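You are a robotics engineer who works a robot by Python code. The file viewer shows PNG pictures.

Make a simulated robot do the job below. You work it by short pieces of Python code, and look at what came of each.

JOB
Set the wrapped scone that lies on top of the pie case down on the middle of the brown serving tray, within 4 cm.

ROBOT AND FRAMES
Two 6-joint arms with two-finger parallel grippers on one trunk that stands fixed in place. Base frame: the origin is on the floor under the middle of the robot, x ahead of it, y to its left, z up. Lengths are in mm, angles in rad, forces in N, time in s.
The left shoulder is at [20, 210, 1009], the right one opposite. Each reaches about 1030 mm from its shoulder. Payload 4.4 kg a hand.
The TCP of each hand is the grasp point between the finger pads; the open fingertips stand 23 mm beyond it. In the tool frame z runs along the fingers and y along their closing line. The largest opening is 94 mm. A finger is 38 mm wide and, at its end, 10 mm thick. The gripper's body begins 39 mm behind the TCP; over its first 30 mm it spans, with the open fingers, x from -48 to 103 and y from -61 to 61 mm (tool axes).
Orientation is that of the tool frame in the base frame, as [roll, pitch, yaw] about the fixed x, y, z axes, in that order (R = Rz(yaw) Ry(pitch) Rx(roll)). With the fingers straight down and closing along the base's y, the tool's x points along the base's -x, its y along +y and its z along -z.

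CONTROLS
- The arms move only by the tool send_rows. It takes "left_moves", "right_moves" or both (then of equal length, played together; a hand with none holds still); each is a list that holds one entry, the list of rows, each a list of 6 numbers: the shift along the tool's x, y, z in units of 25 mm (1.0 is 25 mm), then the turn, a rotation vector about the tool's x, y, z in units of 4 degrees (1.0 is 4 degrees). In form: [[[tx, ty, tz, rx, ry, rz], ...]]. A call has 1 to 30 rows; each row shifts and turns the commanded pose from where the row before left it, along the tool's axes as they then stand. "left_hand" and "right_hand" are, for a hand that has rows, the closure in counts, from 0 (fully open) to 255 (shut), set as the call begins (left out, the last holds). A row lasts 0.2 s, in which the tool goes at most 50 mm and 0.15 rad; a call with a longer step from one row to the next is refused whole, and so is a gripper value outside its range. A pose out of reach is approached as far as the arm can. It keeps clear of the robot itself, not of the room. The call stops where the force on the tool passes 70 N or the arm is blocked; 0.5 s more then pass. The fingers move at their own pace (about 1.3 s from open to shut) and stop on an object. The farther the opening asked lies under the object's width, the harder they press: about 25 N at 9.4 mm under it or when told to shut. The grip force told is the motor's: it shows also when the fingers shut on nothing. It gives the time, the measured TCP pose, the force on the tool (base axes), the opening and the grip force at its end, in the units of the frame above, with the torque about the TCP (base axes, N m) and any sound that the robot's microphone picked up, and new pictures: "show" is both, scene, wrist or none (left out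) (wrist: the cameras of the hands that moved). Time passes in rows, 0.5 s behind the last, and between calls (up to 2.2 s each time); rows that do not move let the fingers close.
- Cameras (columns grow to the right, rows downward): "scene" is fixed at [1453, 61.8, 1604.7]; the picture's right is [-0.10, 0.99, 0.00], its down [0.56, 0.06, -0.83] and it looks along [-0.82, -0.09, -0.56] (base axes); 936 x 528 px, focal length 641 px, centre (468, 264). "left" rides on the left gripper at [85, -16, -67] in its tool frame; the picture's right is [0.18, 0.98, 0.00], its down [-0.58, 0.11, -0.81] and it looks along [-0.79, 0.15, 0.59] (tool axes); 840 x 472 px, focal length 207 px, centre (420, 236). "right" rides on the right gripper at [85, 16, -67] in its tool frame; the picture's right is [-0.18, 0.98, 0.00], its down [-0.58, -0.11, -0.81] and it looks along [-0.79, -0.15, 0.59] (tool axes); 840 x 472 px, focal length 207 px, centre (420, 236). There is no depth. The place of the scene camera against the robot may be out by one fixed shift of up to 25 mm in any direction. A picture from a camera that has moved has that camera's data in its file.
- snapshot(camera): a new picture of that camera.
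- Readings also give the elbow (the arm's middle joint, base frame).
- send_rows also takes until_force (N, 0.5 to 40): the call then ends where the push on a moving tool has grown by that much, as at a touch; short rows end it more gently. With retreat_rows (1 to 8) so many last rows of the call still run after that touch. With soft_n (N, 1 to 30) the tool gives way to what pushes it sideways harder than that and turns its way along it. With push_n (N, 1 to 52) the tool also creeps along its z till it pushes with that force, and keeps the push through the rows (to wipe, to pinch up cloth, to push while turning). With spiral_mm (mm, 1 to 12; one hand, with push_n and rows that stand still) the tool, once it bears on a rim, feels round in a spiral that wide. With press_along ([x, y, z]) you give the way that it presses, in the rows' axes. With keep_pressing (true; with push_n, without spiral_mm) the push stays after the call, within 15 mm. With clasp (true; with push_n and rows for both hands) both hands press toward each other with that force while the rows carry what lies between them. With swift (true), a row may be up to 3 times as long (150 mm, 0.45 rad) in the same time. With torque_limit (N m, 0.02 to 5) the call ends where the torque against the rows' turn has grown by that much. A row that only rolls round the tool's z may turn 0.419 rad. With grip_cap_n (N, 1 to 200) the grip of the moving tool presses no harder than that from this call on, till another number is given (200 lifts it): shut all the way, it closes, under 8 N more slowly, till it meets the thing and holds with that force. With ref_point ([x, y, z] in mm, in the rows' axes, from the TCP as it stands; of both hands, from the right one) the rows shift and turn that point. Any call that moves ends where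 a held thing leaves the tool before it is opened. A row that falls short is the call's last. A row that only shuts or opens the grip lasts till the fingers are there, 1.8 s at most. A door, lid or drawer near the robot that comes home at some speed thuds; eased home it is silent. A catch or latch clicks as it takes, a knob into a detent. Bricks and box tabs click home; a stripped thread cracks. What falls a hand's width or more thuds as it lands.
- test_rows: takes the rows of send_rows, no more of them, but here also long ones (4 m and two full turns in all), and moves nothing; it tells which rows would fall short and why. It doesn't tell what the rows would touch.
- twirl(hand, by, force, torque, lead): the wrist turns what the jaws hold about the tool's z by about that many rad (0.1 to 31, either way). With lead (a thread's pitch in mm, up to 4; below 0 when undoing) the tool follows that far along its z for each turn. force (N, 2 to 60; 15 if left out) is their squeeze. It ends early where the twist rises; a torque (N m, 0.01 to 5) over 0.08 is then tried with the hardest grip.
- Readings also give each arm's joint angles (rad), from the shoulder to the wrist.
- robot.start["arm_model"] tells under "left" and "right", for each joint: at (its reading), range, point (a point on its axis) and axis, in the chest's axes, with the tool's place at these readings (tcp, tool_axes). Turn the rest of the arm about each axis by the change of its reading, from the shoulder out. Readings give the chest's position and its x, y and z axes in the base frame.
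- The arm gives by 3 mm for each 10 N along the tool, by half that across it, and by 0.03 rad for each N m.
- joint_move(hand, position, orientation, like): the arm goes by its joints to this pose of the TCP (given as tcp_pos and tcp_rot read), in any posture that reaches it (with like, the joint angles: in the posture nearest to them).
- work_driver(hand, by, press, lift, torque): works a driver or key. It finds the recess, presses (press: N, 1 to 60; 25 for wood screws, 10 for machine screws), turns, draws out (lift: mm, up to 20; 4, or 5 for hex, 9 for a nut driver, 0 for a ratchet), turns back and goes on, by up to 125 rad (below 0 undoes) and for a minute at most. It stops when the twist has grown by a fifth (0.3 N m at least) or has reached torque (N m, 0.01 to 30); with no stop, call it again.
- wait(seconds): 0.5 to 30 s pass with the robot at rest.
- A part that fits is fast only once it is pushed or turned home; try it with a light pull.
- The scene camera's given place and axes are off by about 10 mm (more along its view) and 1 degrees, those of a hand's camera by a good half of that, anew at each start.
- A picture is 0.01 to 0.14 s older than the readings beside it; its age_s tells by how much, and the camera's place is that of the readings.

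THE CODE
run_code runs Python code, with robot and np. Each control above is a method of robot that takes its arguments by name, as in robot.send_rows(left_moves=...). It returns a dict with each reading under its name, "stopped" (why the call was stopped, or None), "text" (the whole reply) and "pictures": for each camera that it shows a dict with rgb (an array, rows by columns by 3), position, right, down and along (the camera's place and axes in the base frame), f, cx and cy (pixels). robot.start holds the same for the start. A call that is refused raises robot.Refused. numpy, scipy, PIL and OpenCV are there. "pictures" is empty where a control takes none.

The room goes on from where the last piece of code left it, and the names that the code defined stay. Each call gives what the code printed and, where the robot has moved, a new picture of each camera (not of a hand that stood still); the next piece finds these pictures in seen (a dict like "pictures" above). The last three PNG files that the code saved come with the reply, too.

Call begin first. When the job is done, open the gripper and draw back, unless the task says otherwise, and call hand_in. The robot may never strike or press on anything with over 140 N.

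Request:
begin()

```text
The code runs in /workdir/runs/start0.
t: 0.0
left_tcp_pos: [501.5, 171.8, 1338.6]
left_tcp_rot: [-3.139, 0.001, -3.141]
left_force: [-0.5, -0.4, 0.3]
left_torque: [0.02, 0.04, 0.0]
left_width: 94.3
left_finger_force: 0.0
left_joint angles: [-0.539, 0.229, 0.0, 1.463, -0.298, 1.632, 0.546]
left_elbow: [143.1, 291.6, 1453.9]
right_tcp_pos: [495.5, -189.1, 1339.7]
right_tcp_rot: [-3.141, 0.0, -3.14]
right_force: [-0.3, 0.2, -0.6]
right_torque: [-0.02, 0.0, 0.02]
right_width: 94.1
right_finger_force: 0.2
right_joint angles: [-0.518, 0.201, 0.0, 1.482, -0.302, 1.634, 0.524]
right_elbow: [136.8, -302.6, 1455.3]
chest position: [0.0, -0.7, 1008.9]
chest axes: [[1.0, 0.0, 0.0], [0.0, 1.0, 0.0], [0.0, 0.0, 1.0]]
at 0 s; pictures: scene, right, left
```

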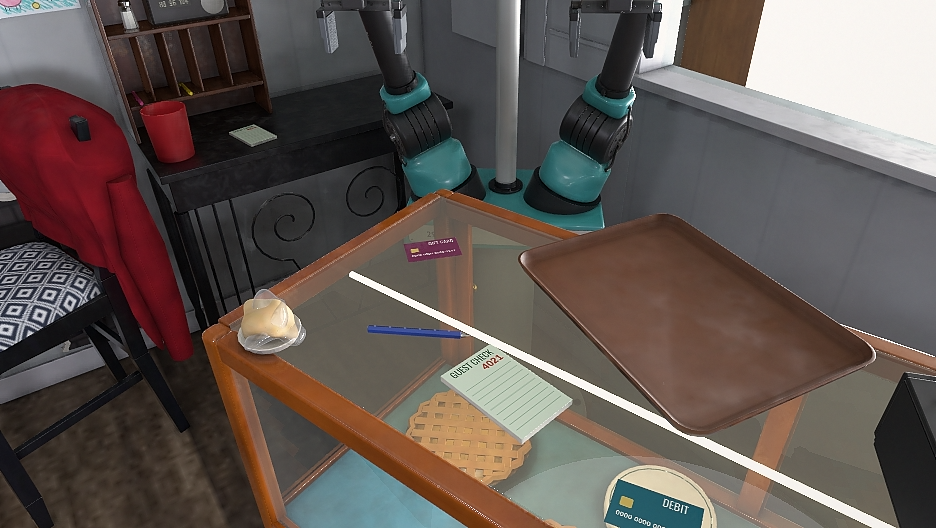

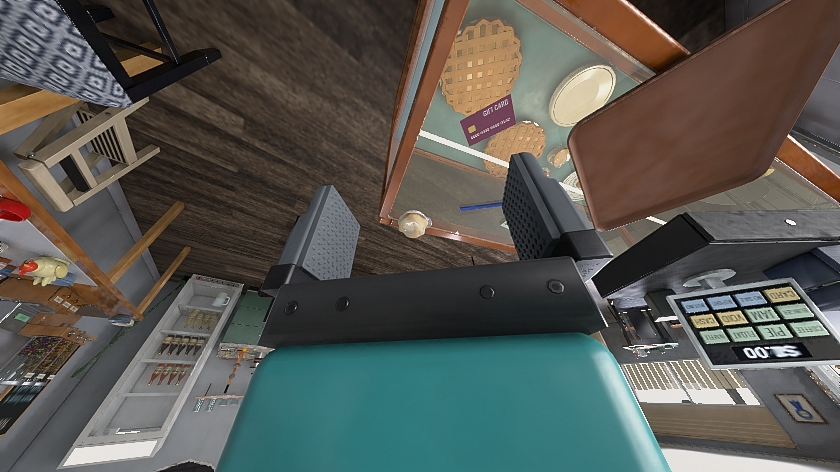

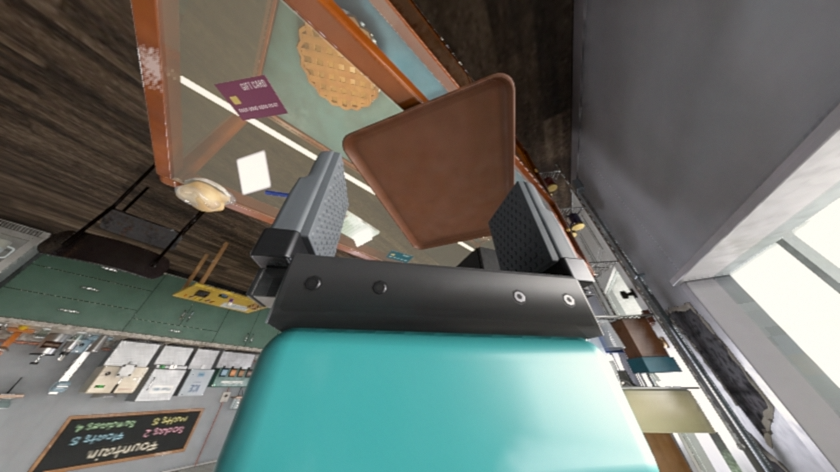

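```python
import numpy as np, cv2
from PIL import Image
S=robot.start
print(S.keys())
for k,p in S['pictures'].items():
    print(k,{a:b for a,b in p.items() if a!='rgb'})
print(S['arm_model'])
def crop(p,box,name,s=5):
    im=Image.fromarray(p['rgb']).crop(box)
    im.resize((im.width*s,im.height*s),Image.BICUBIC).save(name)
crop(S['pictures']['scene'],(190,260,350,380),'a.png',6)
crop(S['pictures']['right'],(360,180,480,270),'b.png',8)
crop(S['pictures']['left'],(140,140,260,230),'c.png',8)
```

```text
dict_keys(['stopped', 'text', 't', 'left_tcp_pos', 'left_tcp_rot', 'left_force', 'left_torque', 'left_width', 'left_finger_force', 'left_joint angles', 'left_elbow', 'right_tcp_pos', 'right_tcp_rot', 'right_force', 'right_torque', 'right_width', 'right_finger_force', 'right_joint angles', 'right_elbow', 'chest position', 'chest axes', 'pictures', 'arm_model'])
scene {'position': array([1453. ,   61.8, 1604.7]), 'right': array([-0.1034,  0.9946,  0.    ]), 'down': array([ 0.5573,  0.0579, -0.8283]), 'along': array([-0.8239, -0.0856, -0.5603]), 'f': 640.8, 'cx': 468.0, 'cy': 264.0, 'age_s': 0.118}
right {'position': array([ 411. , -172.5, 1406.8]), 'right': array([0.1803, 0.9836, 0.0019]), 'down': array([ 0.5819, -0.1082,  0.8061]), 'along': array([ 0.7931, -0.1443, -0.5918]), 'f': 206.8, 'cx': 420.0, 'cy': 236.0, 'age_s': 0.116}
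left {'position': array([ 417.4,  155.5, 1405.7]), 'right': array([-0.1833,  0.983 , -0.0029]), 'down': array([0.5803, 0.1107, 0.8068]), 'along': array([ 0.7935,  0.1463, -0.5908]), 'f': 206.8, 'cx': 420.0, 'cy': 236.0, 'age_s': 0.108}
{'left': {'at': [-0.53861, 0.22794, 0.0, 1.46189, -0.2981, 1.63276, 0.54646], 'range': [[-2.25147, 2.25147], [-1.46608, 2.05949], [0.0, 0.0], [0.03491, 2.56563], [-2.86234, 2.86234], [-2.00713, 2.00713], [-3.00197, 3.00197]], 'point': [[20.0, 148.4, -167.7], [20.0, 209.6, 0.0], [47.2, 241.2, 133.9], [145.0, 292.5, 444.8], [250.2, 242.5, 491.4], [501.6, 172.1, 507.2], [501.7, 172.0, 437.2]], 'axis': [[0.0, 0.3429, 0.9394], [0.513, 0.8064, -0.2944], [0.0, 0.0, 0.0], [0.513, 0.8064, -0.2944], [-0.8524, 0.5192, -0.0631], [0.5203, 0.854, -0.0013], [-0.0004, 0.0018, 1.0]], 'slides': [False, False, False, False, False, False, False], 'tcp': [501.7, 171.8, 330.2], 'tool_axes': [[-1.0, 0.0008, -0.0004], [0.0008, 1.0, -0.0018], [0.0004, -0.0018, -1.0]]}, 'right': {'at': [-0.51854, 0.20106, 0.0, 1.48196, -0.30281, 1.63415, 0.52412], 'range': [[-2.25147, 2.25147], [-1.46608, 2.05949], [0.0, 0.0], [0.03491, 2.56563], [-2.86234, 2.86234], [-2.00713, 2.00713], [-3.00197, 3.00197]], 'point': [[20.0, -148.4, -167.7], [20.0, -209.6, 0.0], [44.3, -243.7, 133.9], [136.0, -301.7, 445.4], [242.3, -254.2, 492.0], [495.2, -189.1, 508.0], [495.2, -189.0, 438.0]], 'axis': [[0.0, 0.3429, -0.9394], [-0.4956, 0.8159, 0.2978], [0.0, 0.0, 0.0], [-0.4956, 0.8159, 0.2978], [0.8631, 0.501, 0.0635], [-0.5021, 0.8648, 0.0003], [0.0, 0.0003, -1.0]], 'slides': [False, False, False, False, False, False, False], 'tcp': [495.2, -189.0, 331.0], 'tool_axes': [[-1.0, -0.0018, 0.0], [-0.0018, 1.0, 0.0003], [0.0, 0.0003, -1.0]]}}
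at 0 s; pictures: a.png, b.png, c.png
```

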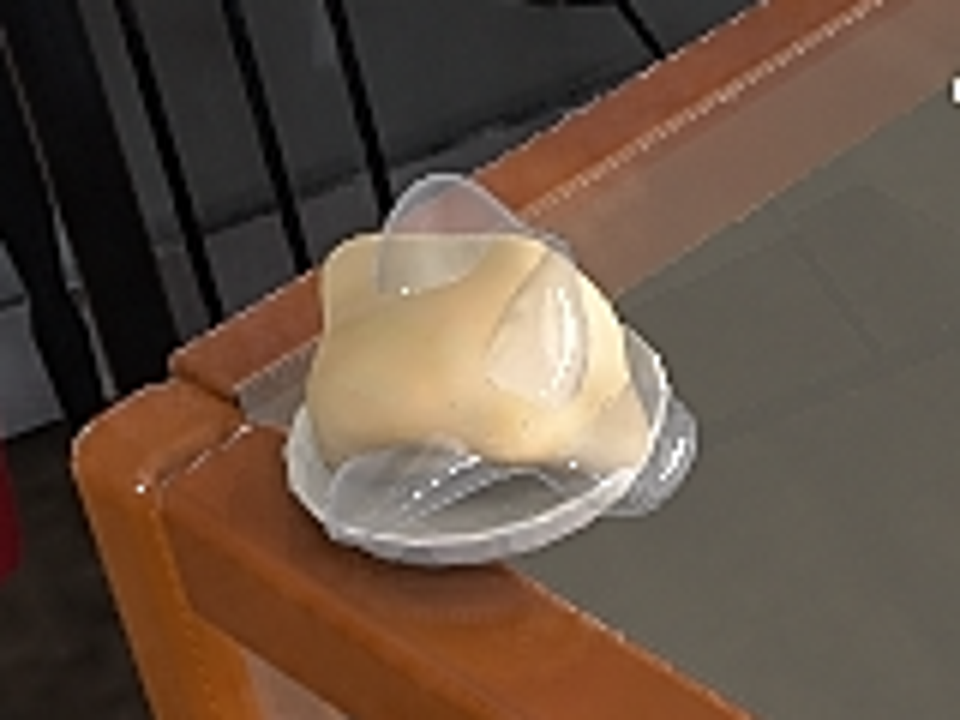

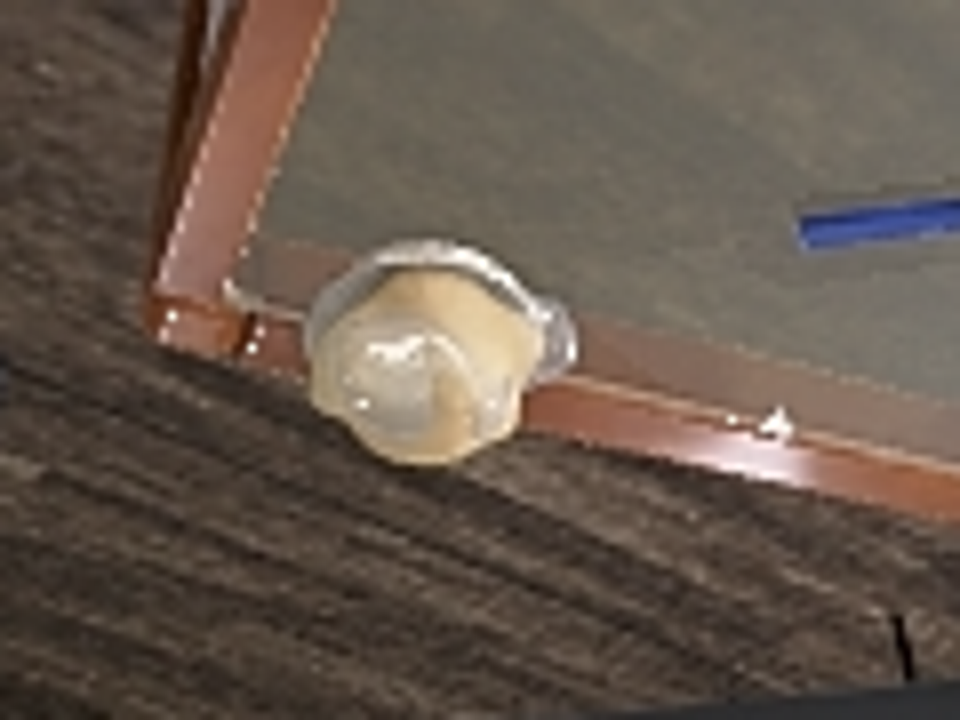

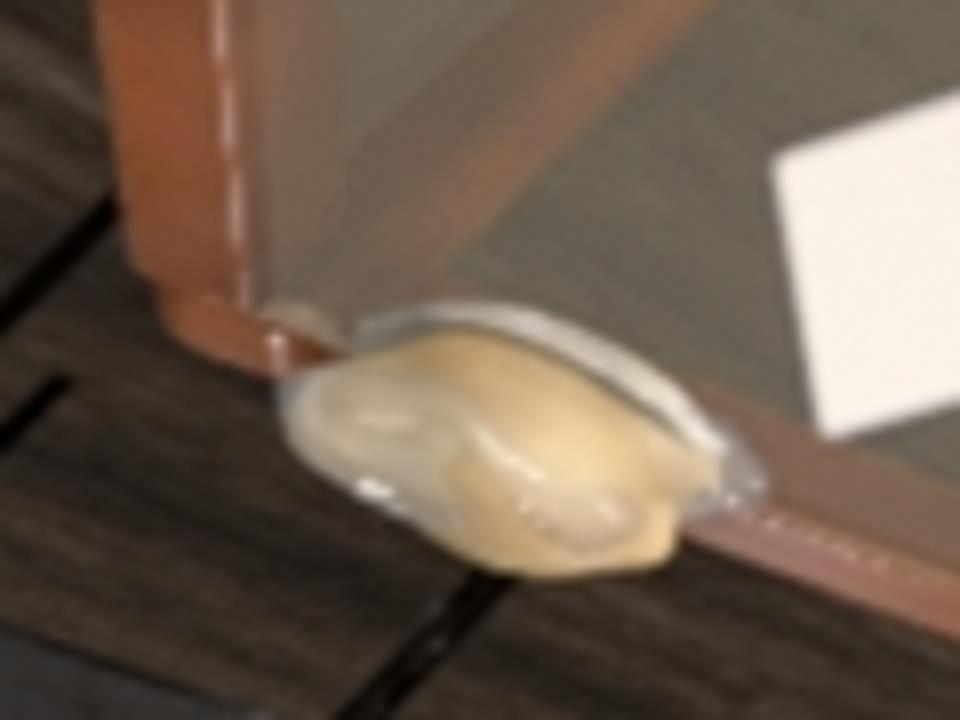

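```python
def ray(p,u,v):
    d=p['along']+p['right']*(u-p['cx'])/p['f']+p['down']*(v-p['cy'])/p['f']
    return np.array(p['position'],float),d/np.linalg.norm(d)
def tri(obs):
    A=np.zeros((3,3));b=np.zeros(3);rs=[ray(*o) for o in obs]
    for o,d in rs:
        M=np.eye(3)-np.outer(d,d);A+=M;b+=M@o
    x=np.linalg.solve(A,b)
    return x.round(1),[round(float(np.linalg.norm(np.cross(x-o,d))),1) for o,d in rs]
def onz(p,u,v,z):
    o,d=ray(p,u,v);return (o+d*(z-o[2])/d[2]).round(1)
def proj(p,x):
    r=np.array(x,float)-p['position'];a=r@p['along']
    return np.array([p['cx']+p['f']*(r@p['right'])/a,p['cy']+p['f']*(r@p['down'])/a]).round(1)
P0=S['pictures'];sc,R,L=P0['scene'],P0['right'],P0['left']
print('scone',tri([(sc,269,320),(R,413,225),(L,203,196)]))
print('scone RL',tri([(R,413,225),(L,203,196)]))
print('chip',tri([(sc,414.5,250),(R,472,129),(L,235,100)]))
print('pen end',tri([(sc,368,328),(R,460,209),(L,266,193)]))
print('tray c1',tri([(sc,519,258),(R,569,136),(L,344,142)]))
print('tray c2',tri([(sc,697,434),(R,597,229),(L,421,247)]))
print('tray c3',tri([(sc,667,214),(L,509,75)]))
print('case corner',tri([(sc,205,334),(R,380,220),(L,163,183)]))
crop(sc,(490,190,900,450),'a.png',3)
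crop(R,(440,0,840,260),'b.png',3)
crop(L,(300,40,580,280),'c.png',4)
```

```text
scone (array([ 820.9, -266.5, 1063.5]), [4.2, 1.1, 3.2])
scone RL (array([ 824.1, -266.4, 1059.7]), [0.2, 0.2])
chip (array([ 603.8, -111.7, 1044.1]), [3.7, 3.6, 5.6])
pen end (array([ 802.6, -139.5, 1045.4]), [3.3, 2.0, 4.6])
tray c1 (array([ 635.7,   53.6, 1059.8]), [4.9, 7.8, 5.8])
tray c2 (array([ 954.8,  254.2, 1048.6]), [11.6, 14.6, 3.7])
tray c3 (array([ 489.6,  292.1, 1072.3]), [4.3, 4.3])
case corner (array([ 823.2, -361.7, 1033.6]), [3.5, 4.1, 2.6])
at 0 s; pictures: a.png, b.png, c.png
```

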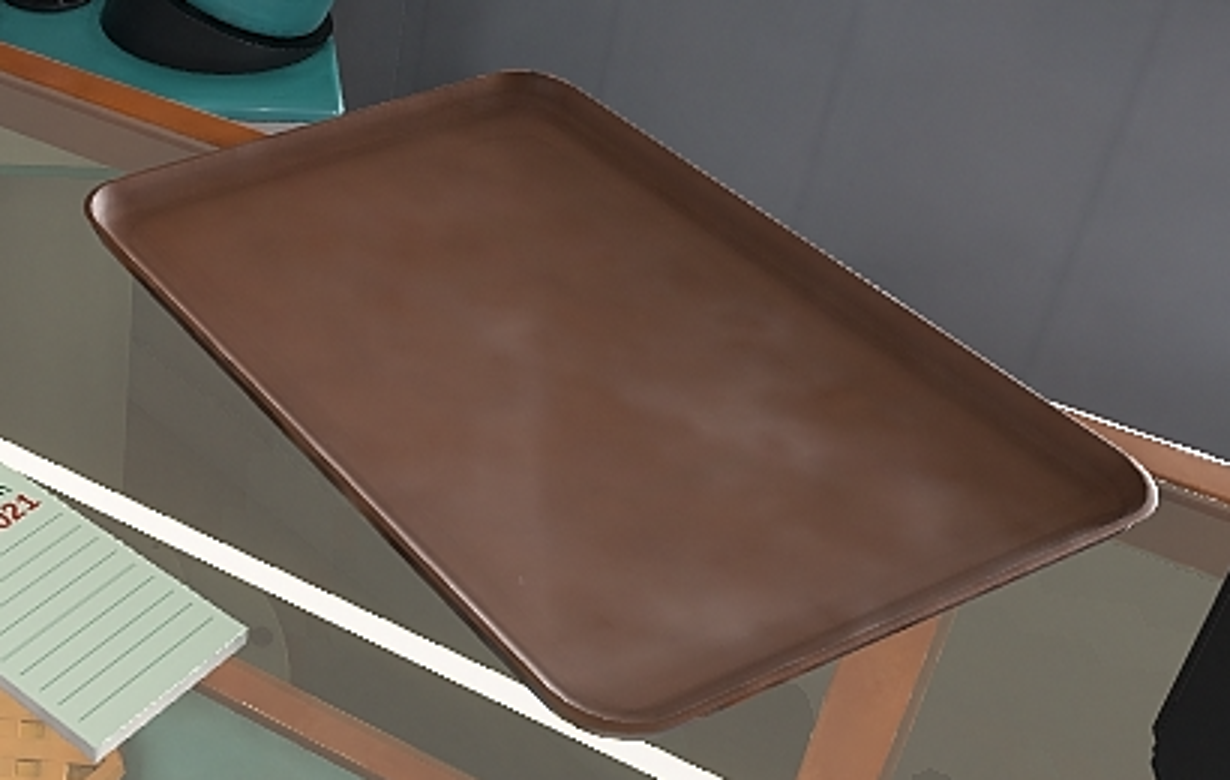

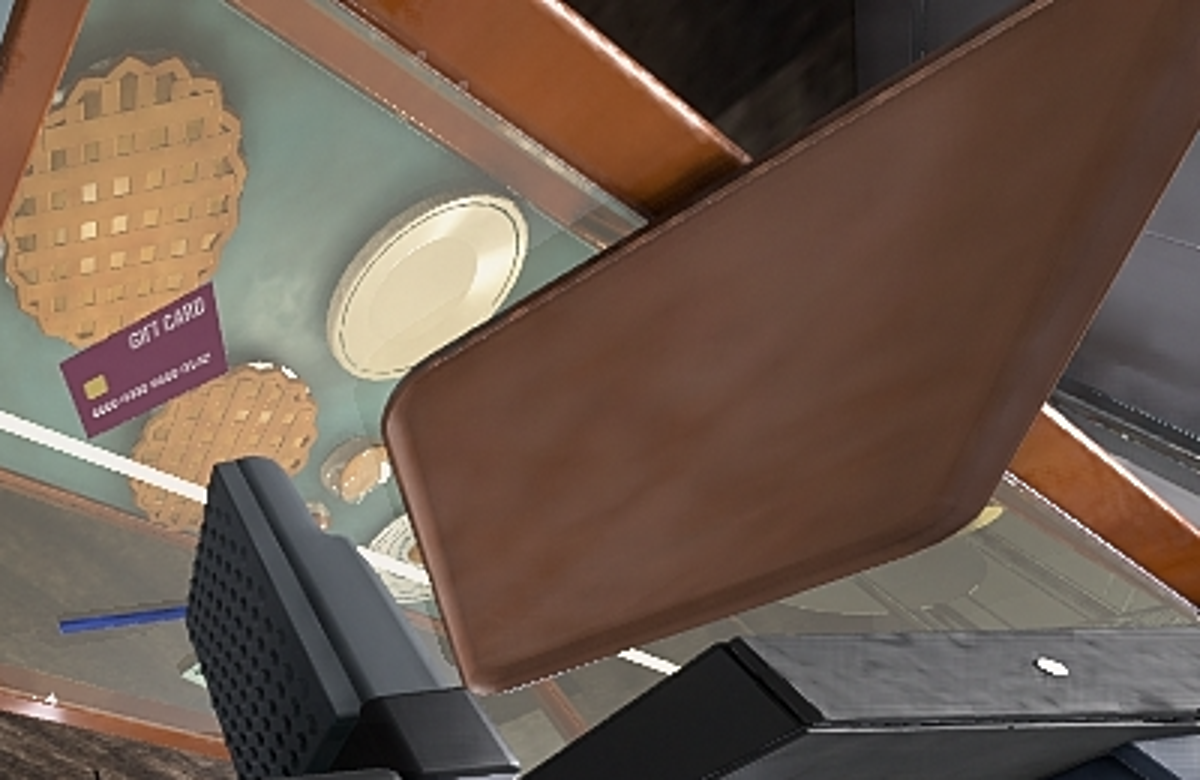

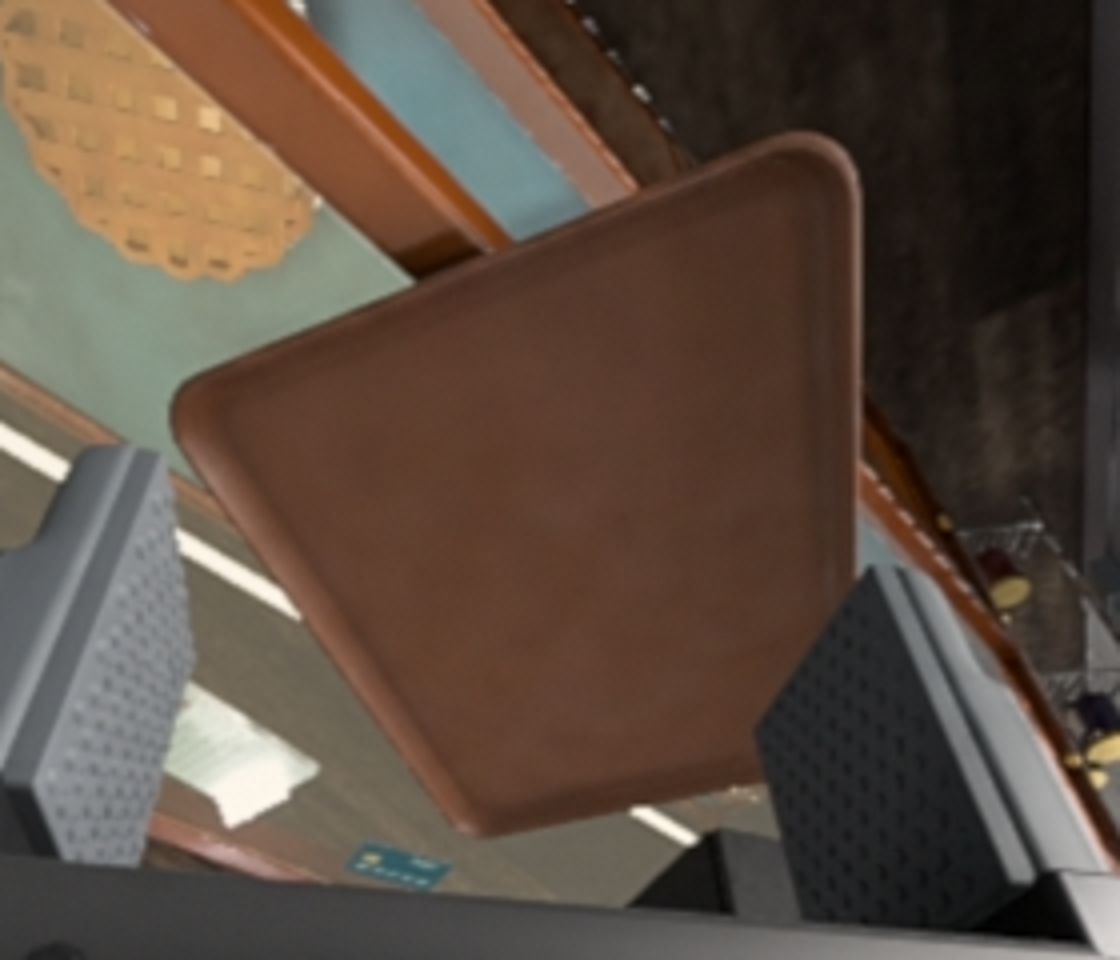

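```python
from scipy.spatial.transform import Rotation as Rot
state={'r':S}
def pose(h,r=None):
    r=r or state['r']
    return np.array(r[h+'_tcp_pos'],float),Rot.from_euler('xyz',r[h+'_tcp_rot'])
def ori(yaw=0,lean=0):
    # yaw (deg): heading about base z of the start orientation; lean (deg): fingers tip toward the heading
    return Rot.from_euler('z',yaw,degrees=True)*Rot.from_euler('y',-lean,degrees=True)*Rot.from_matrix(np.diag([-1.,1,-1]))
def mkrows(p0,R0,p1,R1,step=25,astep=4,n=None):
    p1=np.array(p1,float)
    rv=(R0.inv()*R1).as_rotvec()
    if n is None: n=max(1,int(np.ceil(max(np.linalg.norm(p1-p0)/step,np.degrees(np.linalg.norm(rv))/astep))))
    rows=[];Rc=R0
    for i in range(n):
        t=Rc.inv().apply((p1-p0)/n)/25
        rows.append([float(x) for x in list(t)+list(np.degrees(rv/n)/4)])
        Rc=Rc*Rot.from_rotvec(rv/n)
    return rows
def brief(r,h):
    print(h,'pos',r[h+'_tcp_pos'],'rot',r[h+'_tcp_rot'],'F',r[h+'_force'],'w',r[h+'_width'],'gf',r[h+'_finger_force'],'q',r[h+'_joint angles'],'elbow',r[h+'_elbow'],'stopped',r['stopped'])
def go(h,p,R1=None,step=25,astep=4,**kw):
    p0,R0=pose(h)
    rows=mkrows(p0,R0,p,R1 if R1 is not None else R0,step,astep)
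    assert len(rows)<=30,len(rows)
    r=robot.send_rows(**{h+'_moves':[rows]},**kw);state['r']=r;brief(r,h);return r
def test(h,p,R1):
    p0,R0=pose(h)
    r=robot.test_rows(**{h+'_moves':[mkrows(p0,R0,p,R1,n=10)]});return r['text']
for nm,p,y,l in [('scone',(822,-266,1070),0,0),('scone',(822,-266,1170),0,0),('scone',(822,-266,1070),0,15),('scone',(822,-266,1170),0,15),
   ('tray',(725,275,1075),35,0),('tray',(725,275,1075),35,15),('tray',(725,275,1150),35,15),('tray',(725,275,1150),35,25)]:
    print(nm,p,y,l,test('right',p,ori(y,l)))
for z in (1055,1060,1065,1070):
    c=[onz(sc,*uv,z) for uv in [(516,254),(667,210),(881,355),(697,439)]]
    print(z,c,np.mean(c,0))
```

```text
scone (822, -266, 1070) 0 0 every row is in reach
scone (822, -266, 1170) 0 0 right hand would fall short: row 10 (row 10: the arm is stretched; short by 36.0 mm and 0.0 rad; no clear posture reaches the last pose from here; it does with the tool turned by [0.0, -0.524, 0.0] rad about the base axes)
scone (822, -266, 1070) 0 15 every row is in reach
scone (822, -266, 1170) 0 15 every row is in reach
tray (725, 275, 1075) 35 0 right hand would fall short: row 5, 6, 7, 8, 9, 10 (row 5: the arm would meet the other arm; short by 20.0 mm and 0.017 rad; no clear posture reaches the last pose from here)
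tray (725, 275, 1075) 35 15 right hand would fall short: row 5, 6, 7, 8, 9, 10 (row 5: the arm would meet the other arm; short by 17.0 mm and 0.017 rad; another posture of the arm reaches the last pose)
tray (725, 275, 1150) 35 15 right hand would fall short: row 6, 7, 8, 9, 10 (row 6: the arm would meet the other arm; short by 56.0 mm and 0.07 rad; no clear posture reaches the last pose from here)
tray (725, 275, 1150) 35 25 right hand would fall short: row 6, 7, 8, 9, 10 (row 6: the arm would meet the other arm; short by 54.0 mm and 0.07 rad; no clear posture reaches the last pose from here; it does with the tool turned by [0.489, -0.105, 0.157] rad about the base axes)
1055 [array([ 609.1,   49.7, 1055. ]), array([ 441. ,  306.6, 1055. ]), array([ 795.1,  518.8, 1055. ]), array([ 957.7,  261.4, 1055. ])] [ 700.725  284.125 1055.   ]
1060 [array([ 616.8,   49.9, 1060. ]), array([ 450.2,  304.3, 1060. ]), array([ 801.1,  514.7, 1060. ]), array([ 962.2,  259.6, 1060. ])] [ 707.575  282.125 1060.   ]
1065 [array([ 624.4,   50. , 1065. ]), array([ 459.5,  302.1, 1065. ]), array([ 807. ,  510.5, 1065. ]), array([ 966.7,  257.8, 1065. ])] [ 714.4  280.1 1065. ]
1070 [array([ 632.1,   50.1, 1070. ]), array([ 468.7,  299.9, 1070. ]), array([ 813. ,  506.4, 1070. ]), array([ 971.2,  256. , 1070. ])] [ 721.25  278.1  1070.  ]
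at 0 s; pictures: scene
```

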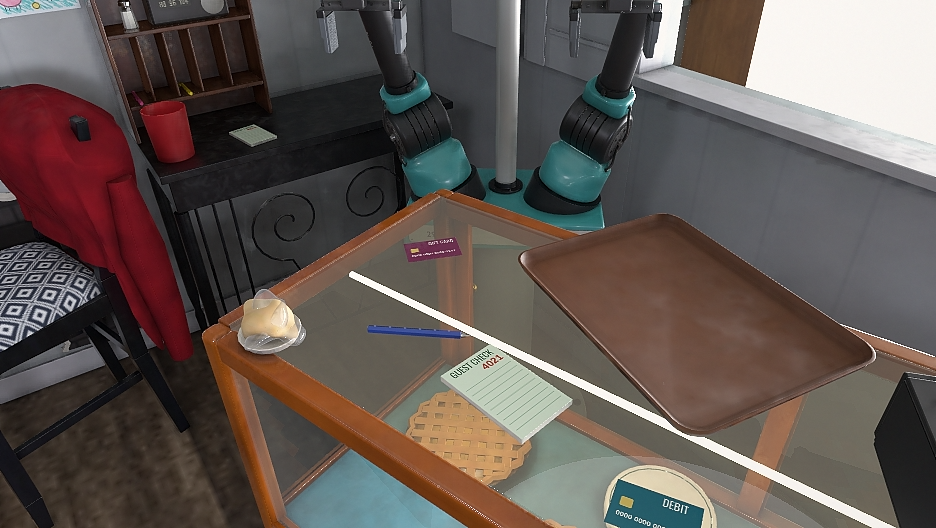

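```python
print('wall foot',[onz(L,573,v,0) for v in (5,60,120,170)])
print('register',tri([(sc,905,373),(R,685,213)]))
print('register base',onz(sc,875,440,1042),onz(R,590,290,1042))
for z in (1100,1200,1250,1300):
    print(z,'sill',onz(sc,640,75,z),onz(sc,936,178,z),'L',onz(L,840,115,z),onz(L,672,282,z))
from scipy.optimize import least_squares
AM=S['arm_model'];CH=np.array(S['chest position'])
def fk(h,q,pts=False):
    m=AM[h];T=np.eye(4);out=[]
    for i in range(7):
        a=np.array(m['axis'][i]);p=np.array(m['point'][i])
        out.append(T[:3,:3]@p+T[:3,3]+CH)
        if np.linalg.norm(a)<.5: continue
        Rm=Rot.from_rotvec(a/np.linalg.norm(a)*(q[i]-m['at'][i])).as_matrix()
        E=np.eye(4);E[:3,:3]=Rm;E[:3,3]=p-Rm@p;T=T@E
    P=T[:3,:3]@np.array(m['tcp'])+T[:3,3]+CH;Rm=T[:3,:3]@np.array(m['tool_axes']).T
    return (P,Rot.from_matrix(Rm),np.array(out)) if pts else (P,Rot.from_matrix(Rm))
def ik(h,p,R1,q0=None):
    m=AM[h];q0=np.array(q0 if q0 is not None else m['at']);idx=[0,1,3,4,5,6];rg=np.array(m['range'])[idx]
    def f(x):
        q=np.zeros(7);q[idx]=x;P,Rr=fk(h,q);return np.r_[P-p,300*(Rr.inv()*R1).as_rotvec()]
    s=least_squares(f,q0[idx],bounds=(rg[:,0],rg[:,1]));q=np.zeros(7);q[idx]=s.x
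    return q.round(2),round(float(np.linalg.norm(s.fun)),1),fk(h,q,True)[2][[3,5]].round()
for l in (0,10,15,20,25):
    for p,y in [((822,-266,1070),0),((822,-266,1150),0),((715,280,1075),35),((715,280,1130),35)]:
        q,e,pt=ik('right',np.array(p),ori(y,l));print(l,p,q,e,pt.tolist())
```

```text
wall foot [array([426.5, 861. ,   0. ]), array([ 597.6, 1011.7,    0. ]), array([ 864.3, 1246.5,    0. ]), array([1198.7, 1541. ,    0. ])]
register (array([ 907.7,  450.8, 1083.8]), [46.0, 46.0])
register base [ 926.9  463.2 1042. ] [1461.2  438.5 1042. ]
1100 sill [-169.8  324.2 1100. ] [ 358.3  773.1 1100. ] L [ 440.8  749.9 1100. ] [ 932.6 1164.1 1100. ]
1200 sill [ 151.8  272.2 1200. ] [ 575.2  632.2 1200. ] L [ 433.1  555.4 1200. ] [ 764.1  834.2 1200. ]
1250 sill [ 312.5  246.2 1250. ] [ 683.6  561.7 1250. ] L [ 429.3  458.2 1250. ] [ 679.8  669.2 1250. ]
1300 sill [ 473.3  220.2 1300. ] [ 792.1  491.3 1300. ] L [ 425.5  361.  1300. ] [ 595.5  504.2 1300. ]
0 (822, -266, 1070) [-0.12  1.05  0.    0.57 -0.35  1.57  0.13] 0.0 [[444.0, -230.0, 1210.0], [822.0, -266.0, 1247.0]]
0 (822, -266, 1150) [-0.16  1.1   0.    0.26 -0.36  1.79  0.07] 14.3 [[451.0, -206.0, 1195.0], [806.0, -265.0, 1322.0]]
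0 (715, 280, 1075) [-0.75  1.41  0.    0.25 -0.27  1.67  0.13] 32.4 [[364.0, 77.0, 1149.0], [685.0, 259.0, 1244.0]]
0 (715, 280, 1130) [-0.76  1.35  0.    0.25 -0.27  1.7   0.13] 47.0 [[356.0, 72.0, 1176.0], [672.0, 250.0, 1293.0]]
10 (822, -266, 1070) [-0.12  0.9   0.    0.89 -0.39  1.23  0.2 ] 0.0 [[410.0, -254.0, 1267.0], [791.0, -266.0, 1244.0]]
10 (822, -266, 1150) [-0.16  0.94  0.    0.62 -0.37  1.46  0.14] 0.0 [[416.0, -235.0, 1260.0], [791.0, -266.0, 1324.0]]
10 (715, 280, 1075) [-0.75  1.41  0.    0.25 -0.28  1.54  0.13] 5.9 [[364.0, 76.0, 1151.0], [684.0, 259.0, 1248.0]]
10 (715, 280, 1130) [-0.76  1.35  0.    0.25 -0.28  1.58  0.13] 20.6 [[356.0, 71.0, 1178.0], [671.0, 249.0, 1297.0]]
15 (822, -266, 1070) [-0.12  0.85  0.    1.01 -0.42  1.08  0.24] 0.0 [[396.0, -262.0, 1285.0], [776.0, -266.0, 1241.0]]
15 (822, -266, 1150) [-0.16  0.86  0.    0.79 -0.39  1.29  0.18] 0.0 [[396.0, -248.0, 1288.0], [776.0, -266.0, 1321.0]]
15 (715, 280, 1075) [-0.75  1.28  0.    0.54 -0.3   1.31  0.18] 0.0 [[357.0, 50.0, 1206.0], [677.0, 254.0, 1246.0]]
15 (715, 280, 1130) [-0.76  1.35  0.    0.25 -0.29  1.51  0.13] 7.3 [[356.0, 70.0, 1179.0], [671.0, 249.0, 1298.0]]
20 (822, -266, 1070) [-0.12  0.81  0.    1.12 -0.46  0.94  0.28] 0.0 [[384.0, -270.0, 1299.0], [761.0, -266.0, 1236.0]]
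20 (822, -266, 1150) [-0.16  0.8   0.    0.93 -0.42  1.14  0.22] 0.0 [[379.0, -258.0, 1307.0], [761.0, -266.0, 1316.0]]
20 (715, 280, 1075) [-0.75  1.19  0.    0.74 -0.33  1.11  0.22] 0.0 [[350.0, 31.0, 1240.0], [665.0, 245.0, 1241.0]]
20 (715, 280, 1130) [-0.77  1.23  0.    0.52 -0.31  1.3   0.17] 0.0 [[348.0, 45.0, 1227.0], [665.0, 245.0, 1296.0]]
25 (822, -266, 1070) [-0.12  0.77  0.    1.21 -0.52  0.8   0.34] 0.0 [[373.0, -277.0, 1311.0], [747.0, -266.0, 1230.0]]
25 (822, -266, 1150) [-0.16  0.75  0.    1.04 -0.46  0.99  0.27] 0.0 [[365.0, -267.0, 1323.0], [747.0, -266.0, 1310.0]]
25 (715, 280, 1075) [-0.75  1.13  0.    0.89 -0.37  0.94  0.27] 0.0 [[343.0, 16.0, 1263.0], [654.0, 237.0, 1235.0]]
25 (715, 280, 1130) [-0.77  1.14  0.    0.73 -0.34  1.09  0.22] 0.0 [[339.0, 23.0, 1263.0], [654.0, 237.0, 1290.0]]
at 0 s; pictures: none, as the robot has not moved
```

```python
w0=np.array([426.5,861.]);wd=np.array([1198.7,1541.])-w0;wd/=np.linalg.norm(wd);wn=np.array([wd[1],-wd[0]])
print('now elbow to wall',(np.array(S['left_elbow'][:2])-w0)@wn)
for p in [(420,330,1420),(450,380,1420),(480,420,1400),(400,300,1450),(450,350,1450)]:
    q,e,pt=ik('left',np.array(p),ori(15,0));print(p,q,e,pt.tolist(),'wall',[round(float((x[:2]-w0)@wn)) for x in pt])
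r=go('right',(730,-266,1200),ori(0,0),step=20,show='both')
```

```text
now elbow to wall 240.0349477693162
(420, 330, 1420) [-0.38  0.02  0.    1.38 -0.34  1.86  0.56] 0.0 [[67.0, 351.0, 1454.0], [420.0, 330.0, 1597.0]] wall [145, 394]
(450, 380, 1420) [-0.25  0.09  0.    1.25 -0.36  1.87  0.42] 0.0 [[99.0, 349.0, 1450.0], [450.0, 380.0, 1597.0]] wall [168, 377]
(480, 420, 1400) [-0.14  0.15  0.    1.19 -0.36  1.84  0.31] 0.0 [[129.0, 351.0, 1443.0], [480.0, 420.0, 1577.0]] wall [186, 366]
(400, 300, 1450) [-0.49  0.02  0.    1.33 -0.33  1.95  0.65] 0.0 [[62.0, 348.0, 1455.0], [400.0, 300.0, 1627.0]] wall [144, 404]
(450, 350, 1450) [-0.33  0.12  0.    1.16 -0.36  1.96  0.48] 0.0 [[111.0, 337.0, 1451.0], [450.0, 350.0, 1627.0]] wall [185, 399]
right pos [730.9, -266.5, 1198.9] rot [-3.141, -0.002, -3.14] F [0.3, 0.0, -0.1] w 94.1 gf 0.0 q [-0.195, 0.712, 0.0, 0.932, -0.342, 1.569, 0.208] elbow [350.0, -260.6, 1340.4] stopped None
at 4 s; pictures: scene, right
```

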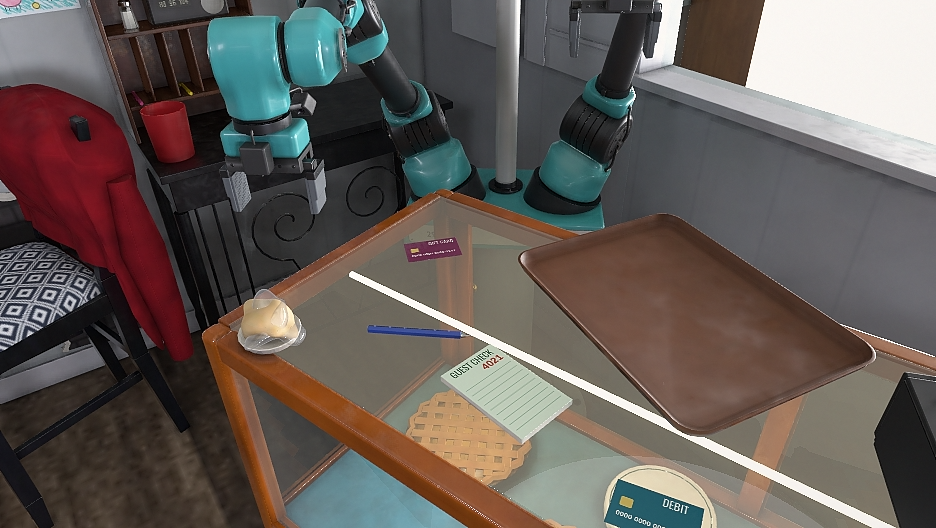

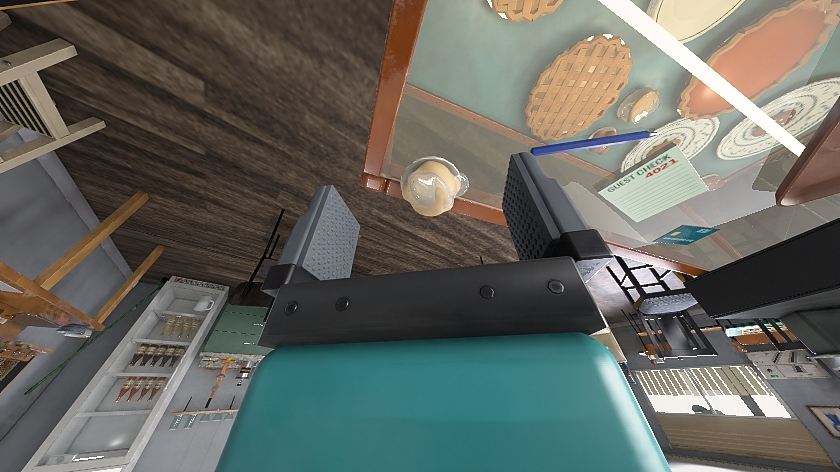

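```python
R1=seen['right']
crop(R1,(380,135,490,235),'a.png',8)
r=go('left',(480,420,1410),ori(15,0),step=20,show='wrist');L1=r['pictures']['left']
r=go('right',(815,-266,1190),ori(0,20),step=15,astep=3,show='wrist');R2=r['pictures']['right']
print(R2['position'])
```

```text
left pos [483.0, 421.9, 1407.8] rot [-3.137, 0.0, -2.884] F [-0.1, -0.1, -0.2] w 94.3 gf 0.1 q [-0.141, 0.164, 0.0, 1.145, -0.358, 1.864, 0.302] elbow [135.1, 350.9, 1442.4] stopped None
right pos [813.6, -266.3, 1191.7] rot [3.137, 0.351, 3.141] F [-0.1, 0.3, -0.7] w 94.1 gf 0.0 q [-0.18, 0.784, 0.0, 0.853, -0.41, 1.225, 0.201] elbow [371.7, -252.2, 1315.0] stopped None
[ 712.9 -249.1 1225.8]
at 8 s; pictures: scene, right, left, a.png
```

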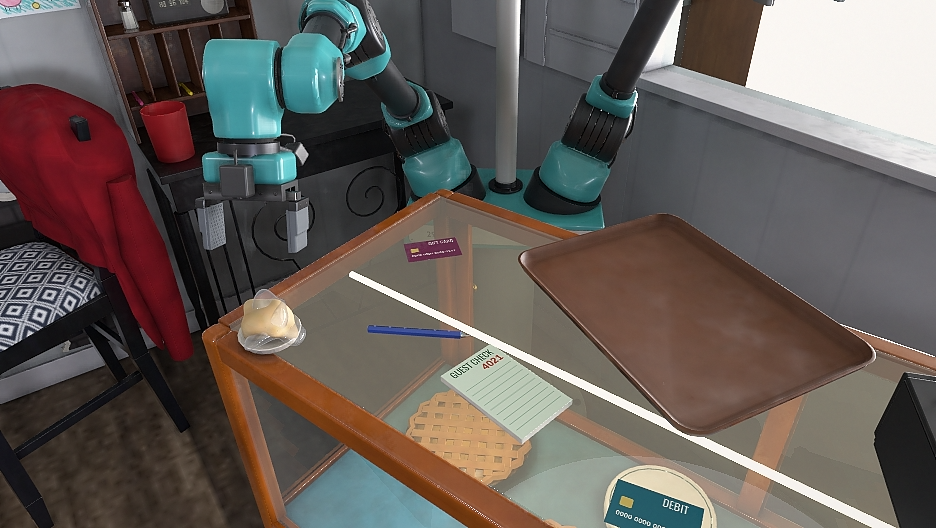

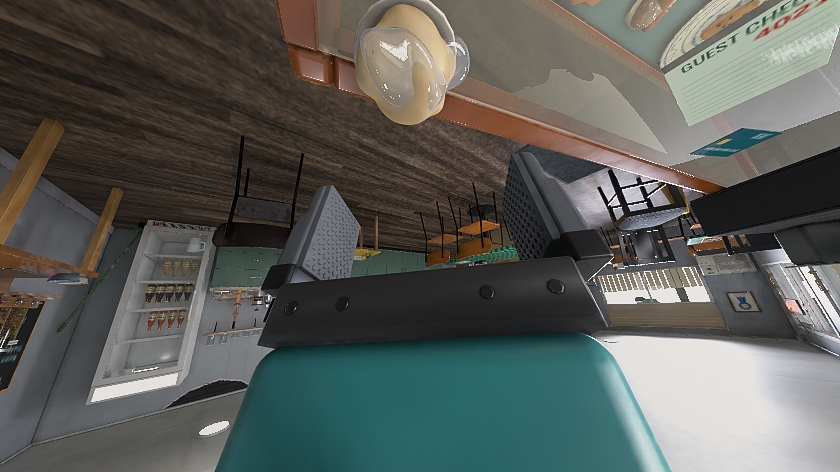

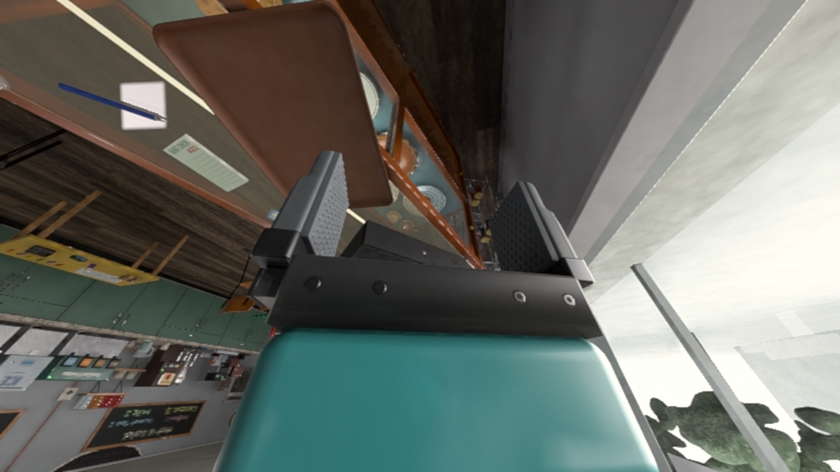

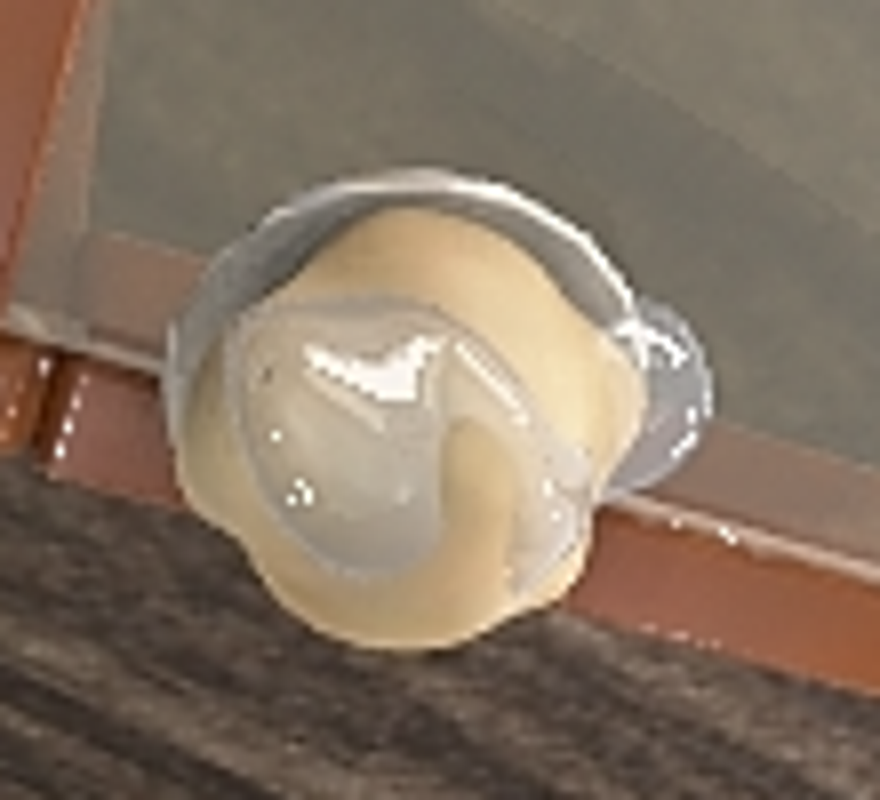

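```python
crop(R2,(335,0,485,140),'a.png',6)
r=go('right',(745,-266,1130),ori(0,10),step=12,astep=3,show='wrist');R3=r['pictures']['right']
print(R3['position'],proj(R3,(822,-266,1060)))
u,v=proj(R3,(822,-266,1060)).astype(int)
box=(u-80,v-70,u+80,v+70);print(box);crop(R3,box,'b.png',6)
```

```text
right pos [745.1, -266.2, 1128.3] rot [-3.137, 0.179, -3.14] F [0.0, 0.4, 0.4] w 94.1 gf 0.2 q [-0.162, 0.656, 0.0, 1.23, -0.412, 1.159, 0.279] elbow [335.4, -280.0, 1350.9] stopped None
[ 649.5 -251.3 1181.3] [433.1 203.1]
(np.int64(353), np.int64(133), np.int64(513), np.int64(273))
at 10 s; pictures: scene, right, a.png, b.png
```

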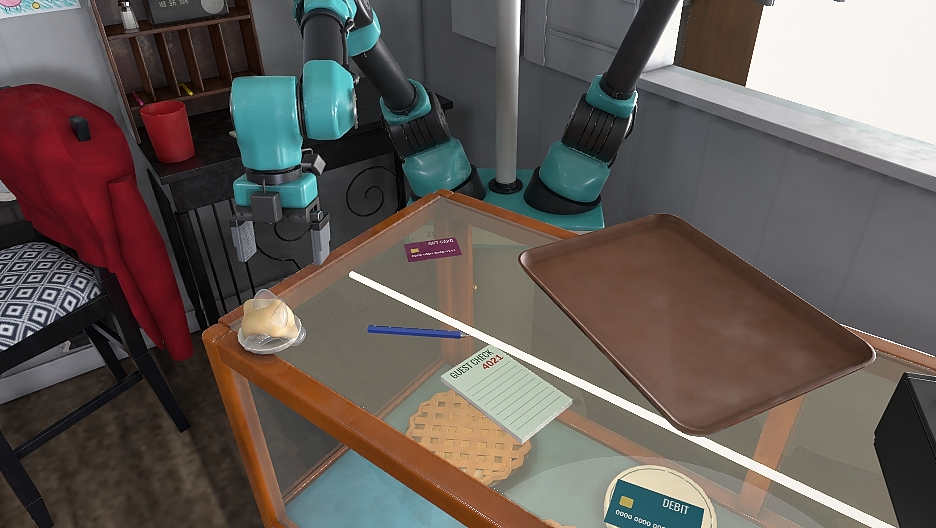

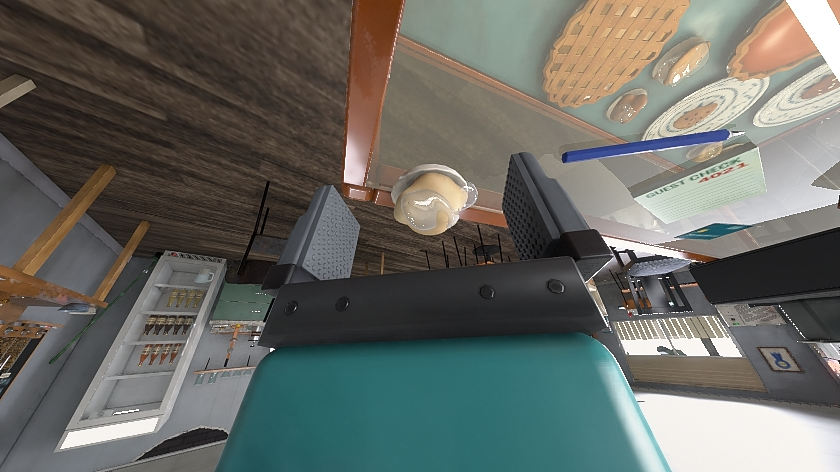

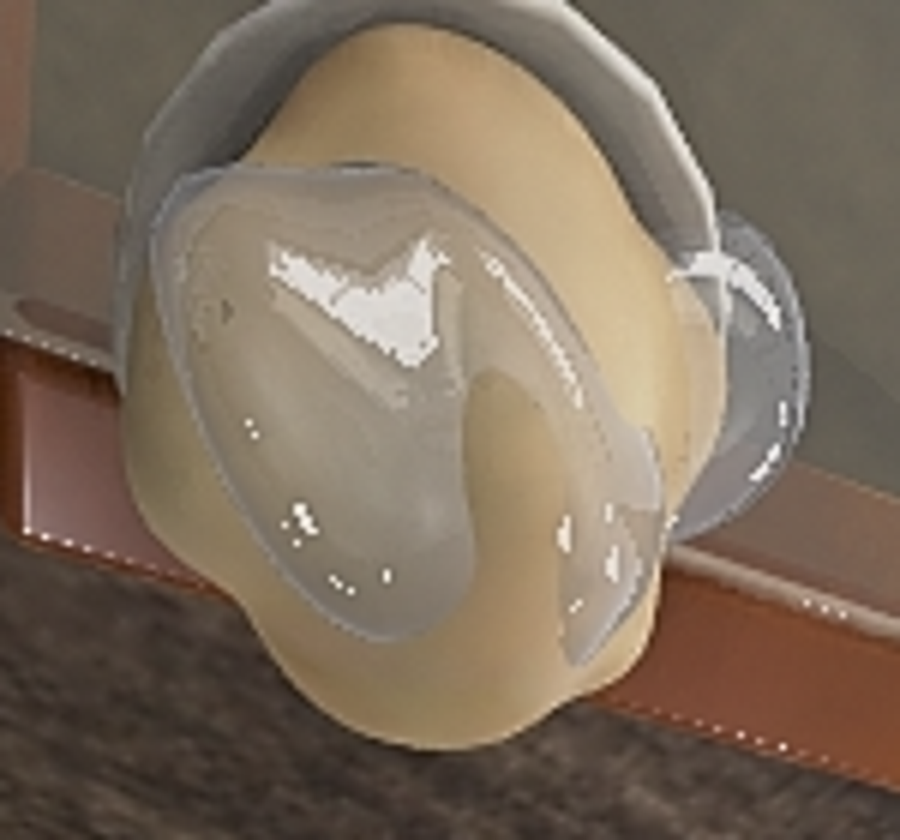

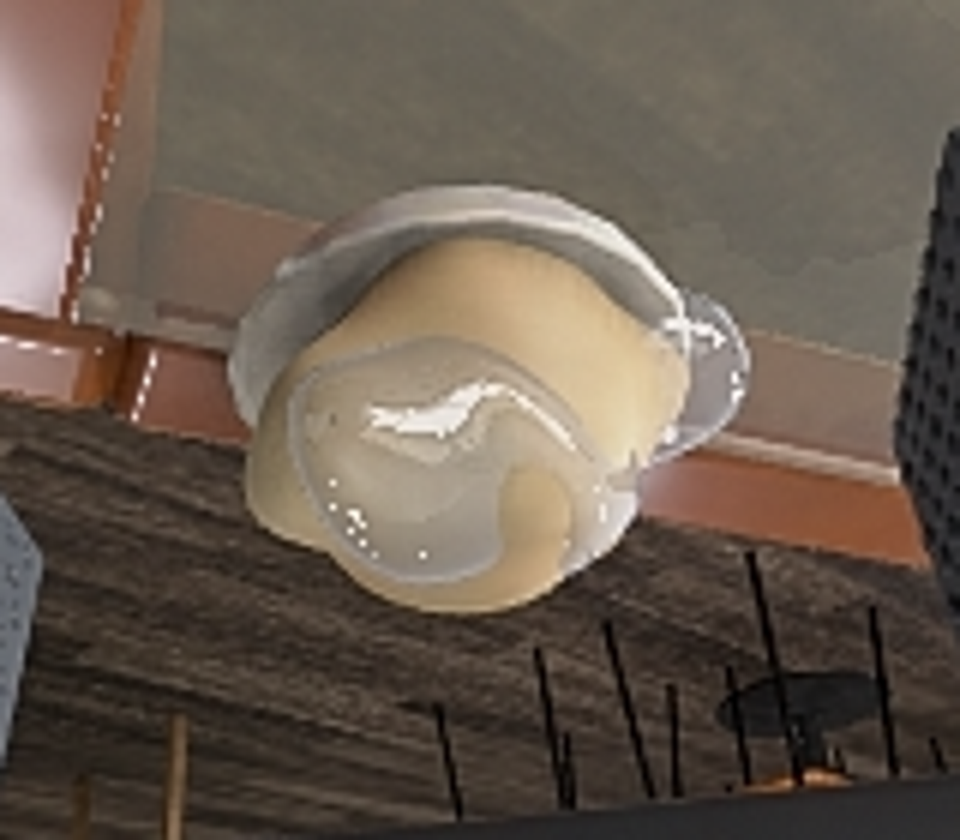

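```python
a1=lambda x,y:(R1,380+x/8-.5,135+y/8-.5)
a2=lambda x,y:(R2,335+x/6-.5,y/6-.5)
a3=lambda x,y:(R3,353+x/6-.5,133+y/6-.5)
a0=lambda x,y:(sc,190+x/6-.5,260+y/6-.5)
print('speck',tri([a1(267,374),a2(226,310),a3(331,418)]))
print('tab',tri([a1(712,390),a2(808,380),a3(748,370)]))
print('pen end',tri([(R1,532,152),(R3,563,157.5),(R,460,209)]))
print('pen tip',tri([(R1,657,133),(R3,745,133)]))
print('post joint',tri([a1(50,350),a2(10,345),a3(135,338)]))
print('pad corner',tri([(R1,637,222),(R2,690,125),(R3,667,223)]))
print('debit corner',tri([(R1,653,242),(R2,691,154),(R3,675,237)]))
def circ(P):
    P=np.array(P)[:,:2];A=np.c_[2*P,np.ones(len(P))];s=np.linalg.lstsq(A,(P**2).sum(1),rcond=None)[0]
    return s[:2].round(1),round(float(np.sqrt(s[2]+s[:2]@s[:2])),1)
rim1=[a1(*p) for p in [(170,340),(200,280),(270,215),(345,185),(440,182),(520,205),(590,255),(632,310)]]
rim2=[a2(*p) for p in [(120,300),(128,200),(150,130),(215,45),(580,20),(660,105),(710,205),(722,300)]]
rim3=[a3(*p) for p in [(230,360),(245,318),(285,275),(350,240),(440,217),(530,222),(610,255),(665,305),(688,350)]]
rim0=[a0(*p) for p in [(290,455),(300,495),(335,528),(400,538),(480,535),(560,515),(625,480),(660,430),(665,380)]]
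for z in (1040,1045,1050,1055,1060):
    print(z,[circ([onz(*o,z) for o in rr]) for rr in (rim1,rim2,rim3,rim0)])
for nm,o in [('L1',a1(178,450)),('R1',a1(645,400)),('L2',a2(125,450)),('R2',a2(725,400)),('L3',a3(247,480)),('R3',a3(690,390))]:
    p,d=ray(*o);print(nm,(p+d*(820-p[0])/d[0]).round(1))
```

```text
speck (array([ 803.2, -287.1, 1068. ]), [1.3, 1.1, 1.0])
tab (array([ 844.5, -217.9, 1038.9]), [2.2, 1.6, 0.7])
pen end (array([ 813. , -140.8, 1033.5]), [0.9, 0.3, 0.8])
pen tip (array([ 802.2,  -21.6, 1046.8]), [1.3, 1.3])
post joint (array([ 823.4, -329.4, 1028.3]), [2.6, 2.9, 1.6])
pad corner (array([ 985.8,   70.6, 1035.2]), [1.8, 1.9, 1.4])
debit corner (array([1078. ,  158. , 1025.9]), [2.2, 2.7, 1.4])
1040 [(array([ 831.4, -270.3]), 40.1), (array([ 833.6, -269.8]), 40.3), (array([ 836.4, -272.1]), 41.7), (array([ 809.3, -277.8]), 41.9)]
1045 [(array([ 827.3, -269.9]), 39.2), (array([ 830.4, -269.2]), 39.2), (array([ 829.8, -271.4]), 40.2), (array([ 815. , -274.8]), 41.6)]
1050 [(array([ 823.3, -269.4]), 38.3), (array([ 827.2, -268.7]), 38.2), (array([ 823.2, -270.6]), 38.8), (array([ 820.7, -271.8]), 41.2)]
1055 [(array([ 819.1, -268.9]), 37.4), (array([ 823.8, -268.1]), 37.0), (array([ 816.5, -269.9]), 37.3), (array([ 826.4, -268.8]), 40.8)]
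1060 [(array([ 815. , -268.4]), 36.5), (array([ 820.6, -267.5]), 35.9), (array([ 809.9, -269.1]), 35.8), (array([ 832.1, -265.8]), 40.4)]
L1 [ 820.  -305.5 1060.2]
R1 [ 820.  -231.5 1064.2]
L2 [ 820.  -306.5 1061.2]
R2 [ 820.  -233.1 1076.1]
L3 [ 820.  -306.4 1066.7]
R3 [ 820. -232. 1060.]
at 10 s; pictures: none, as the robot has not moved
```

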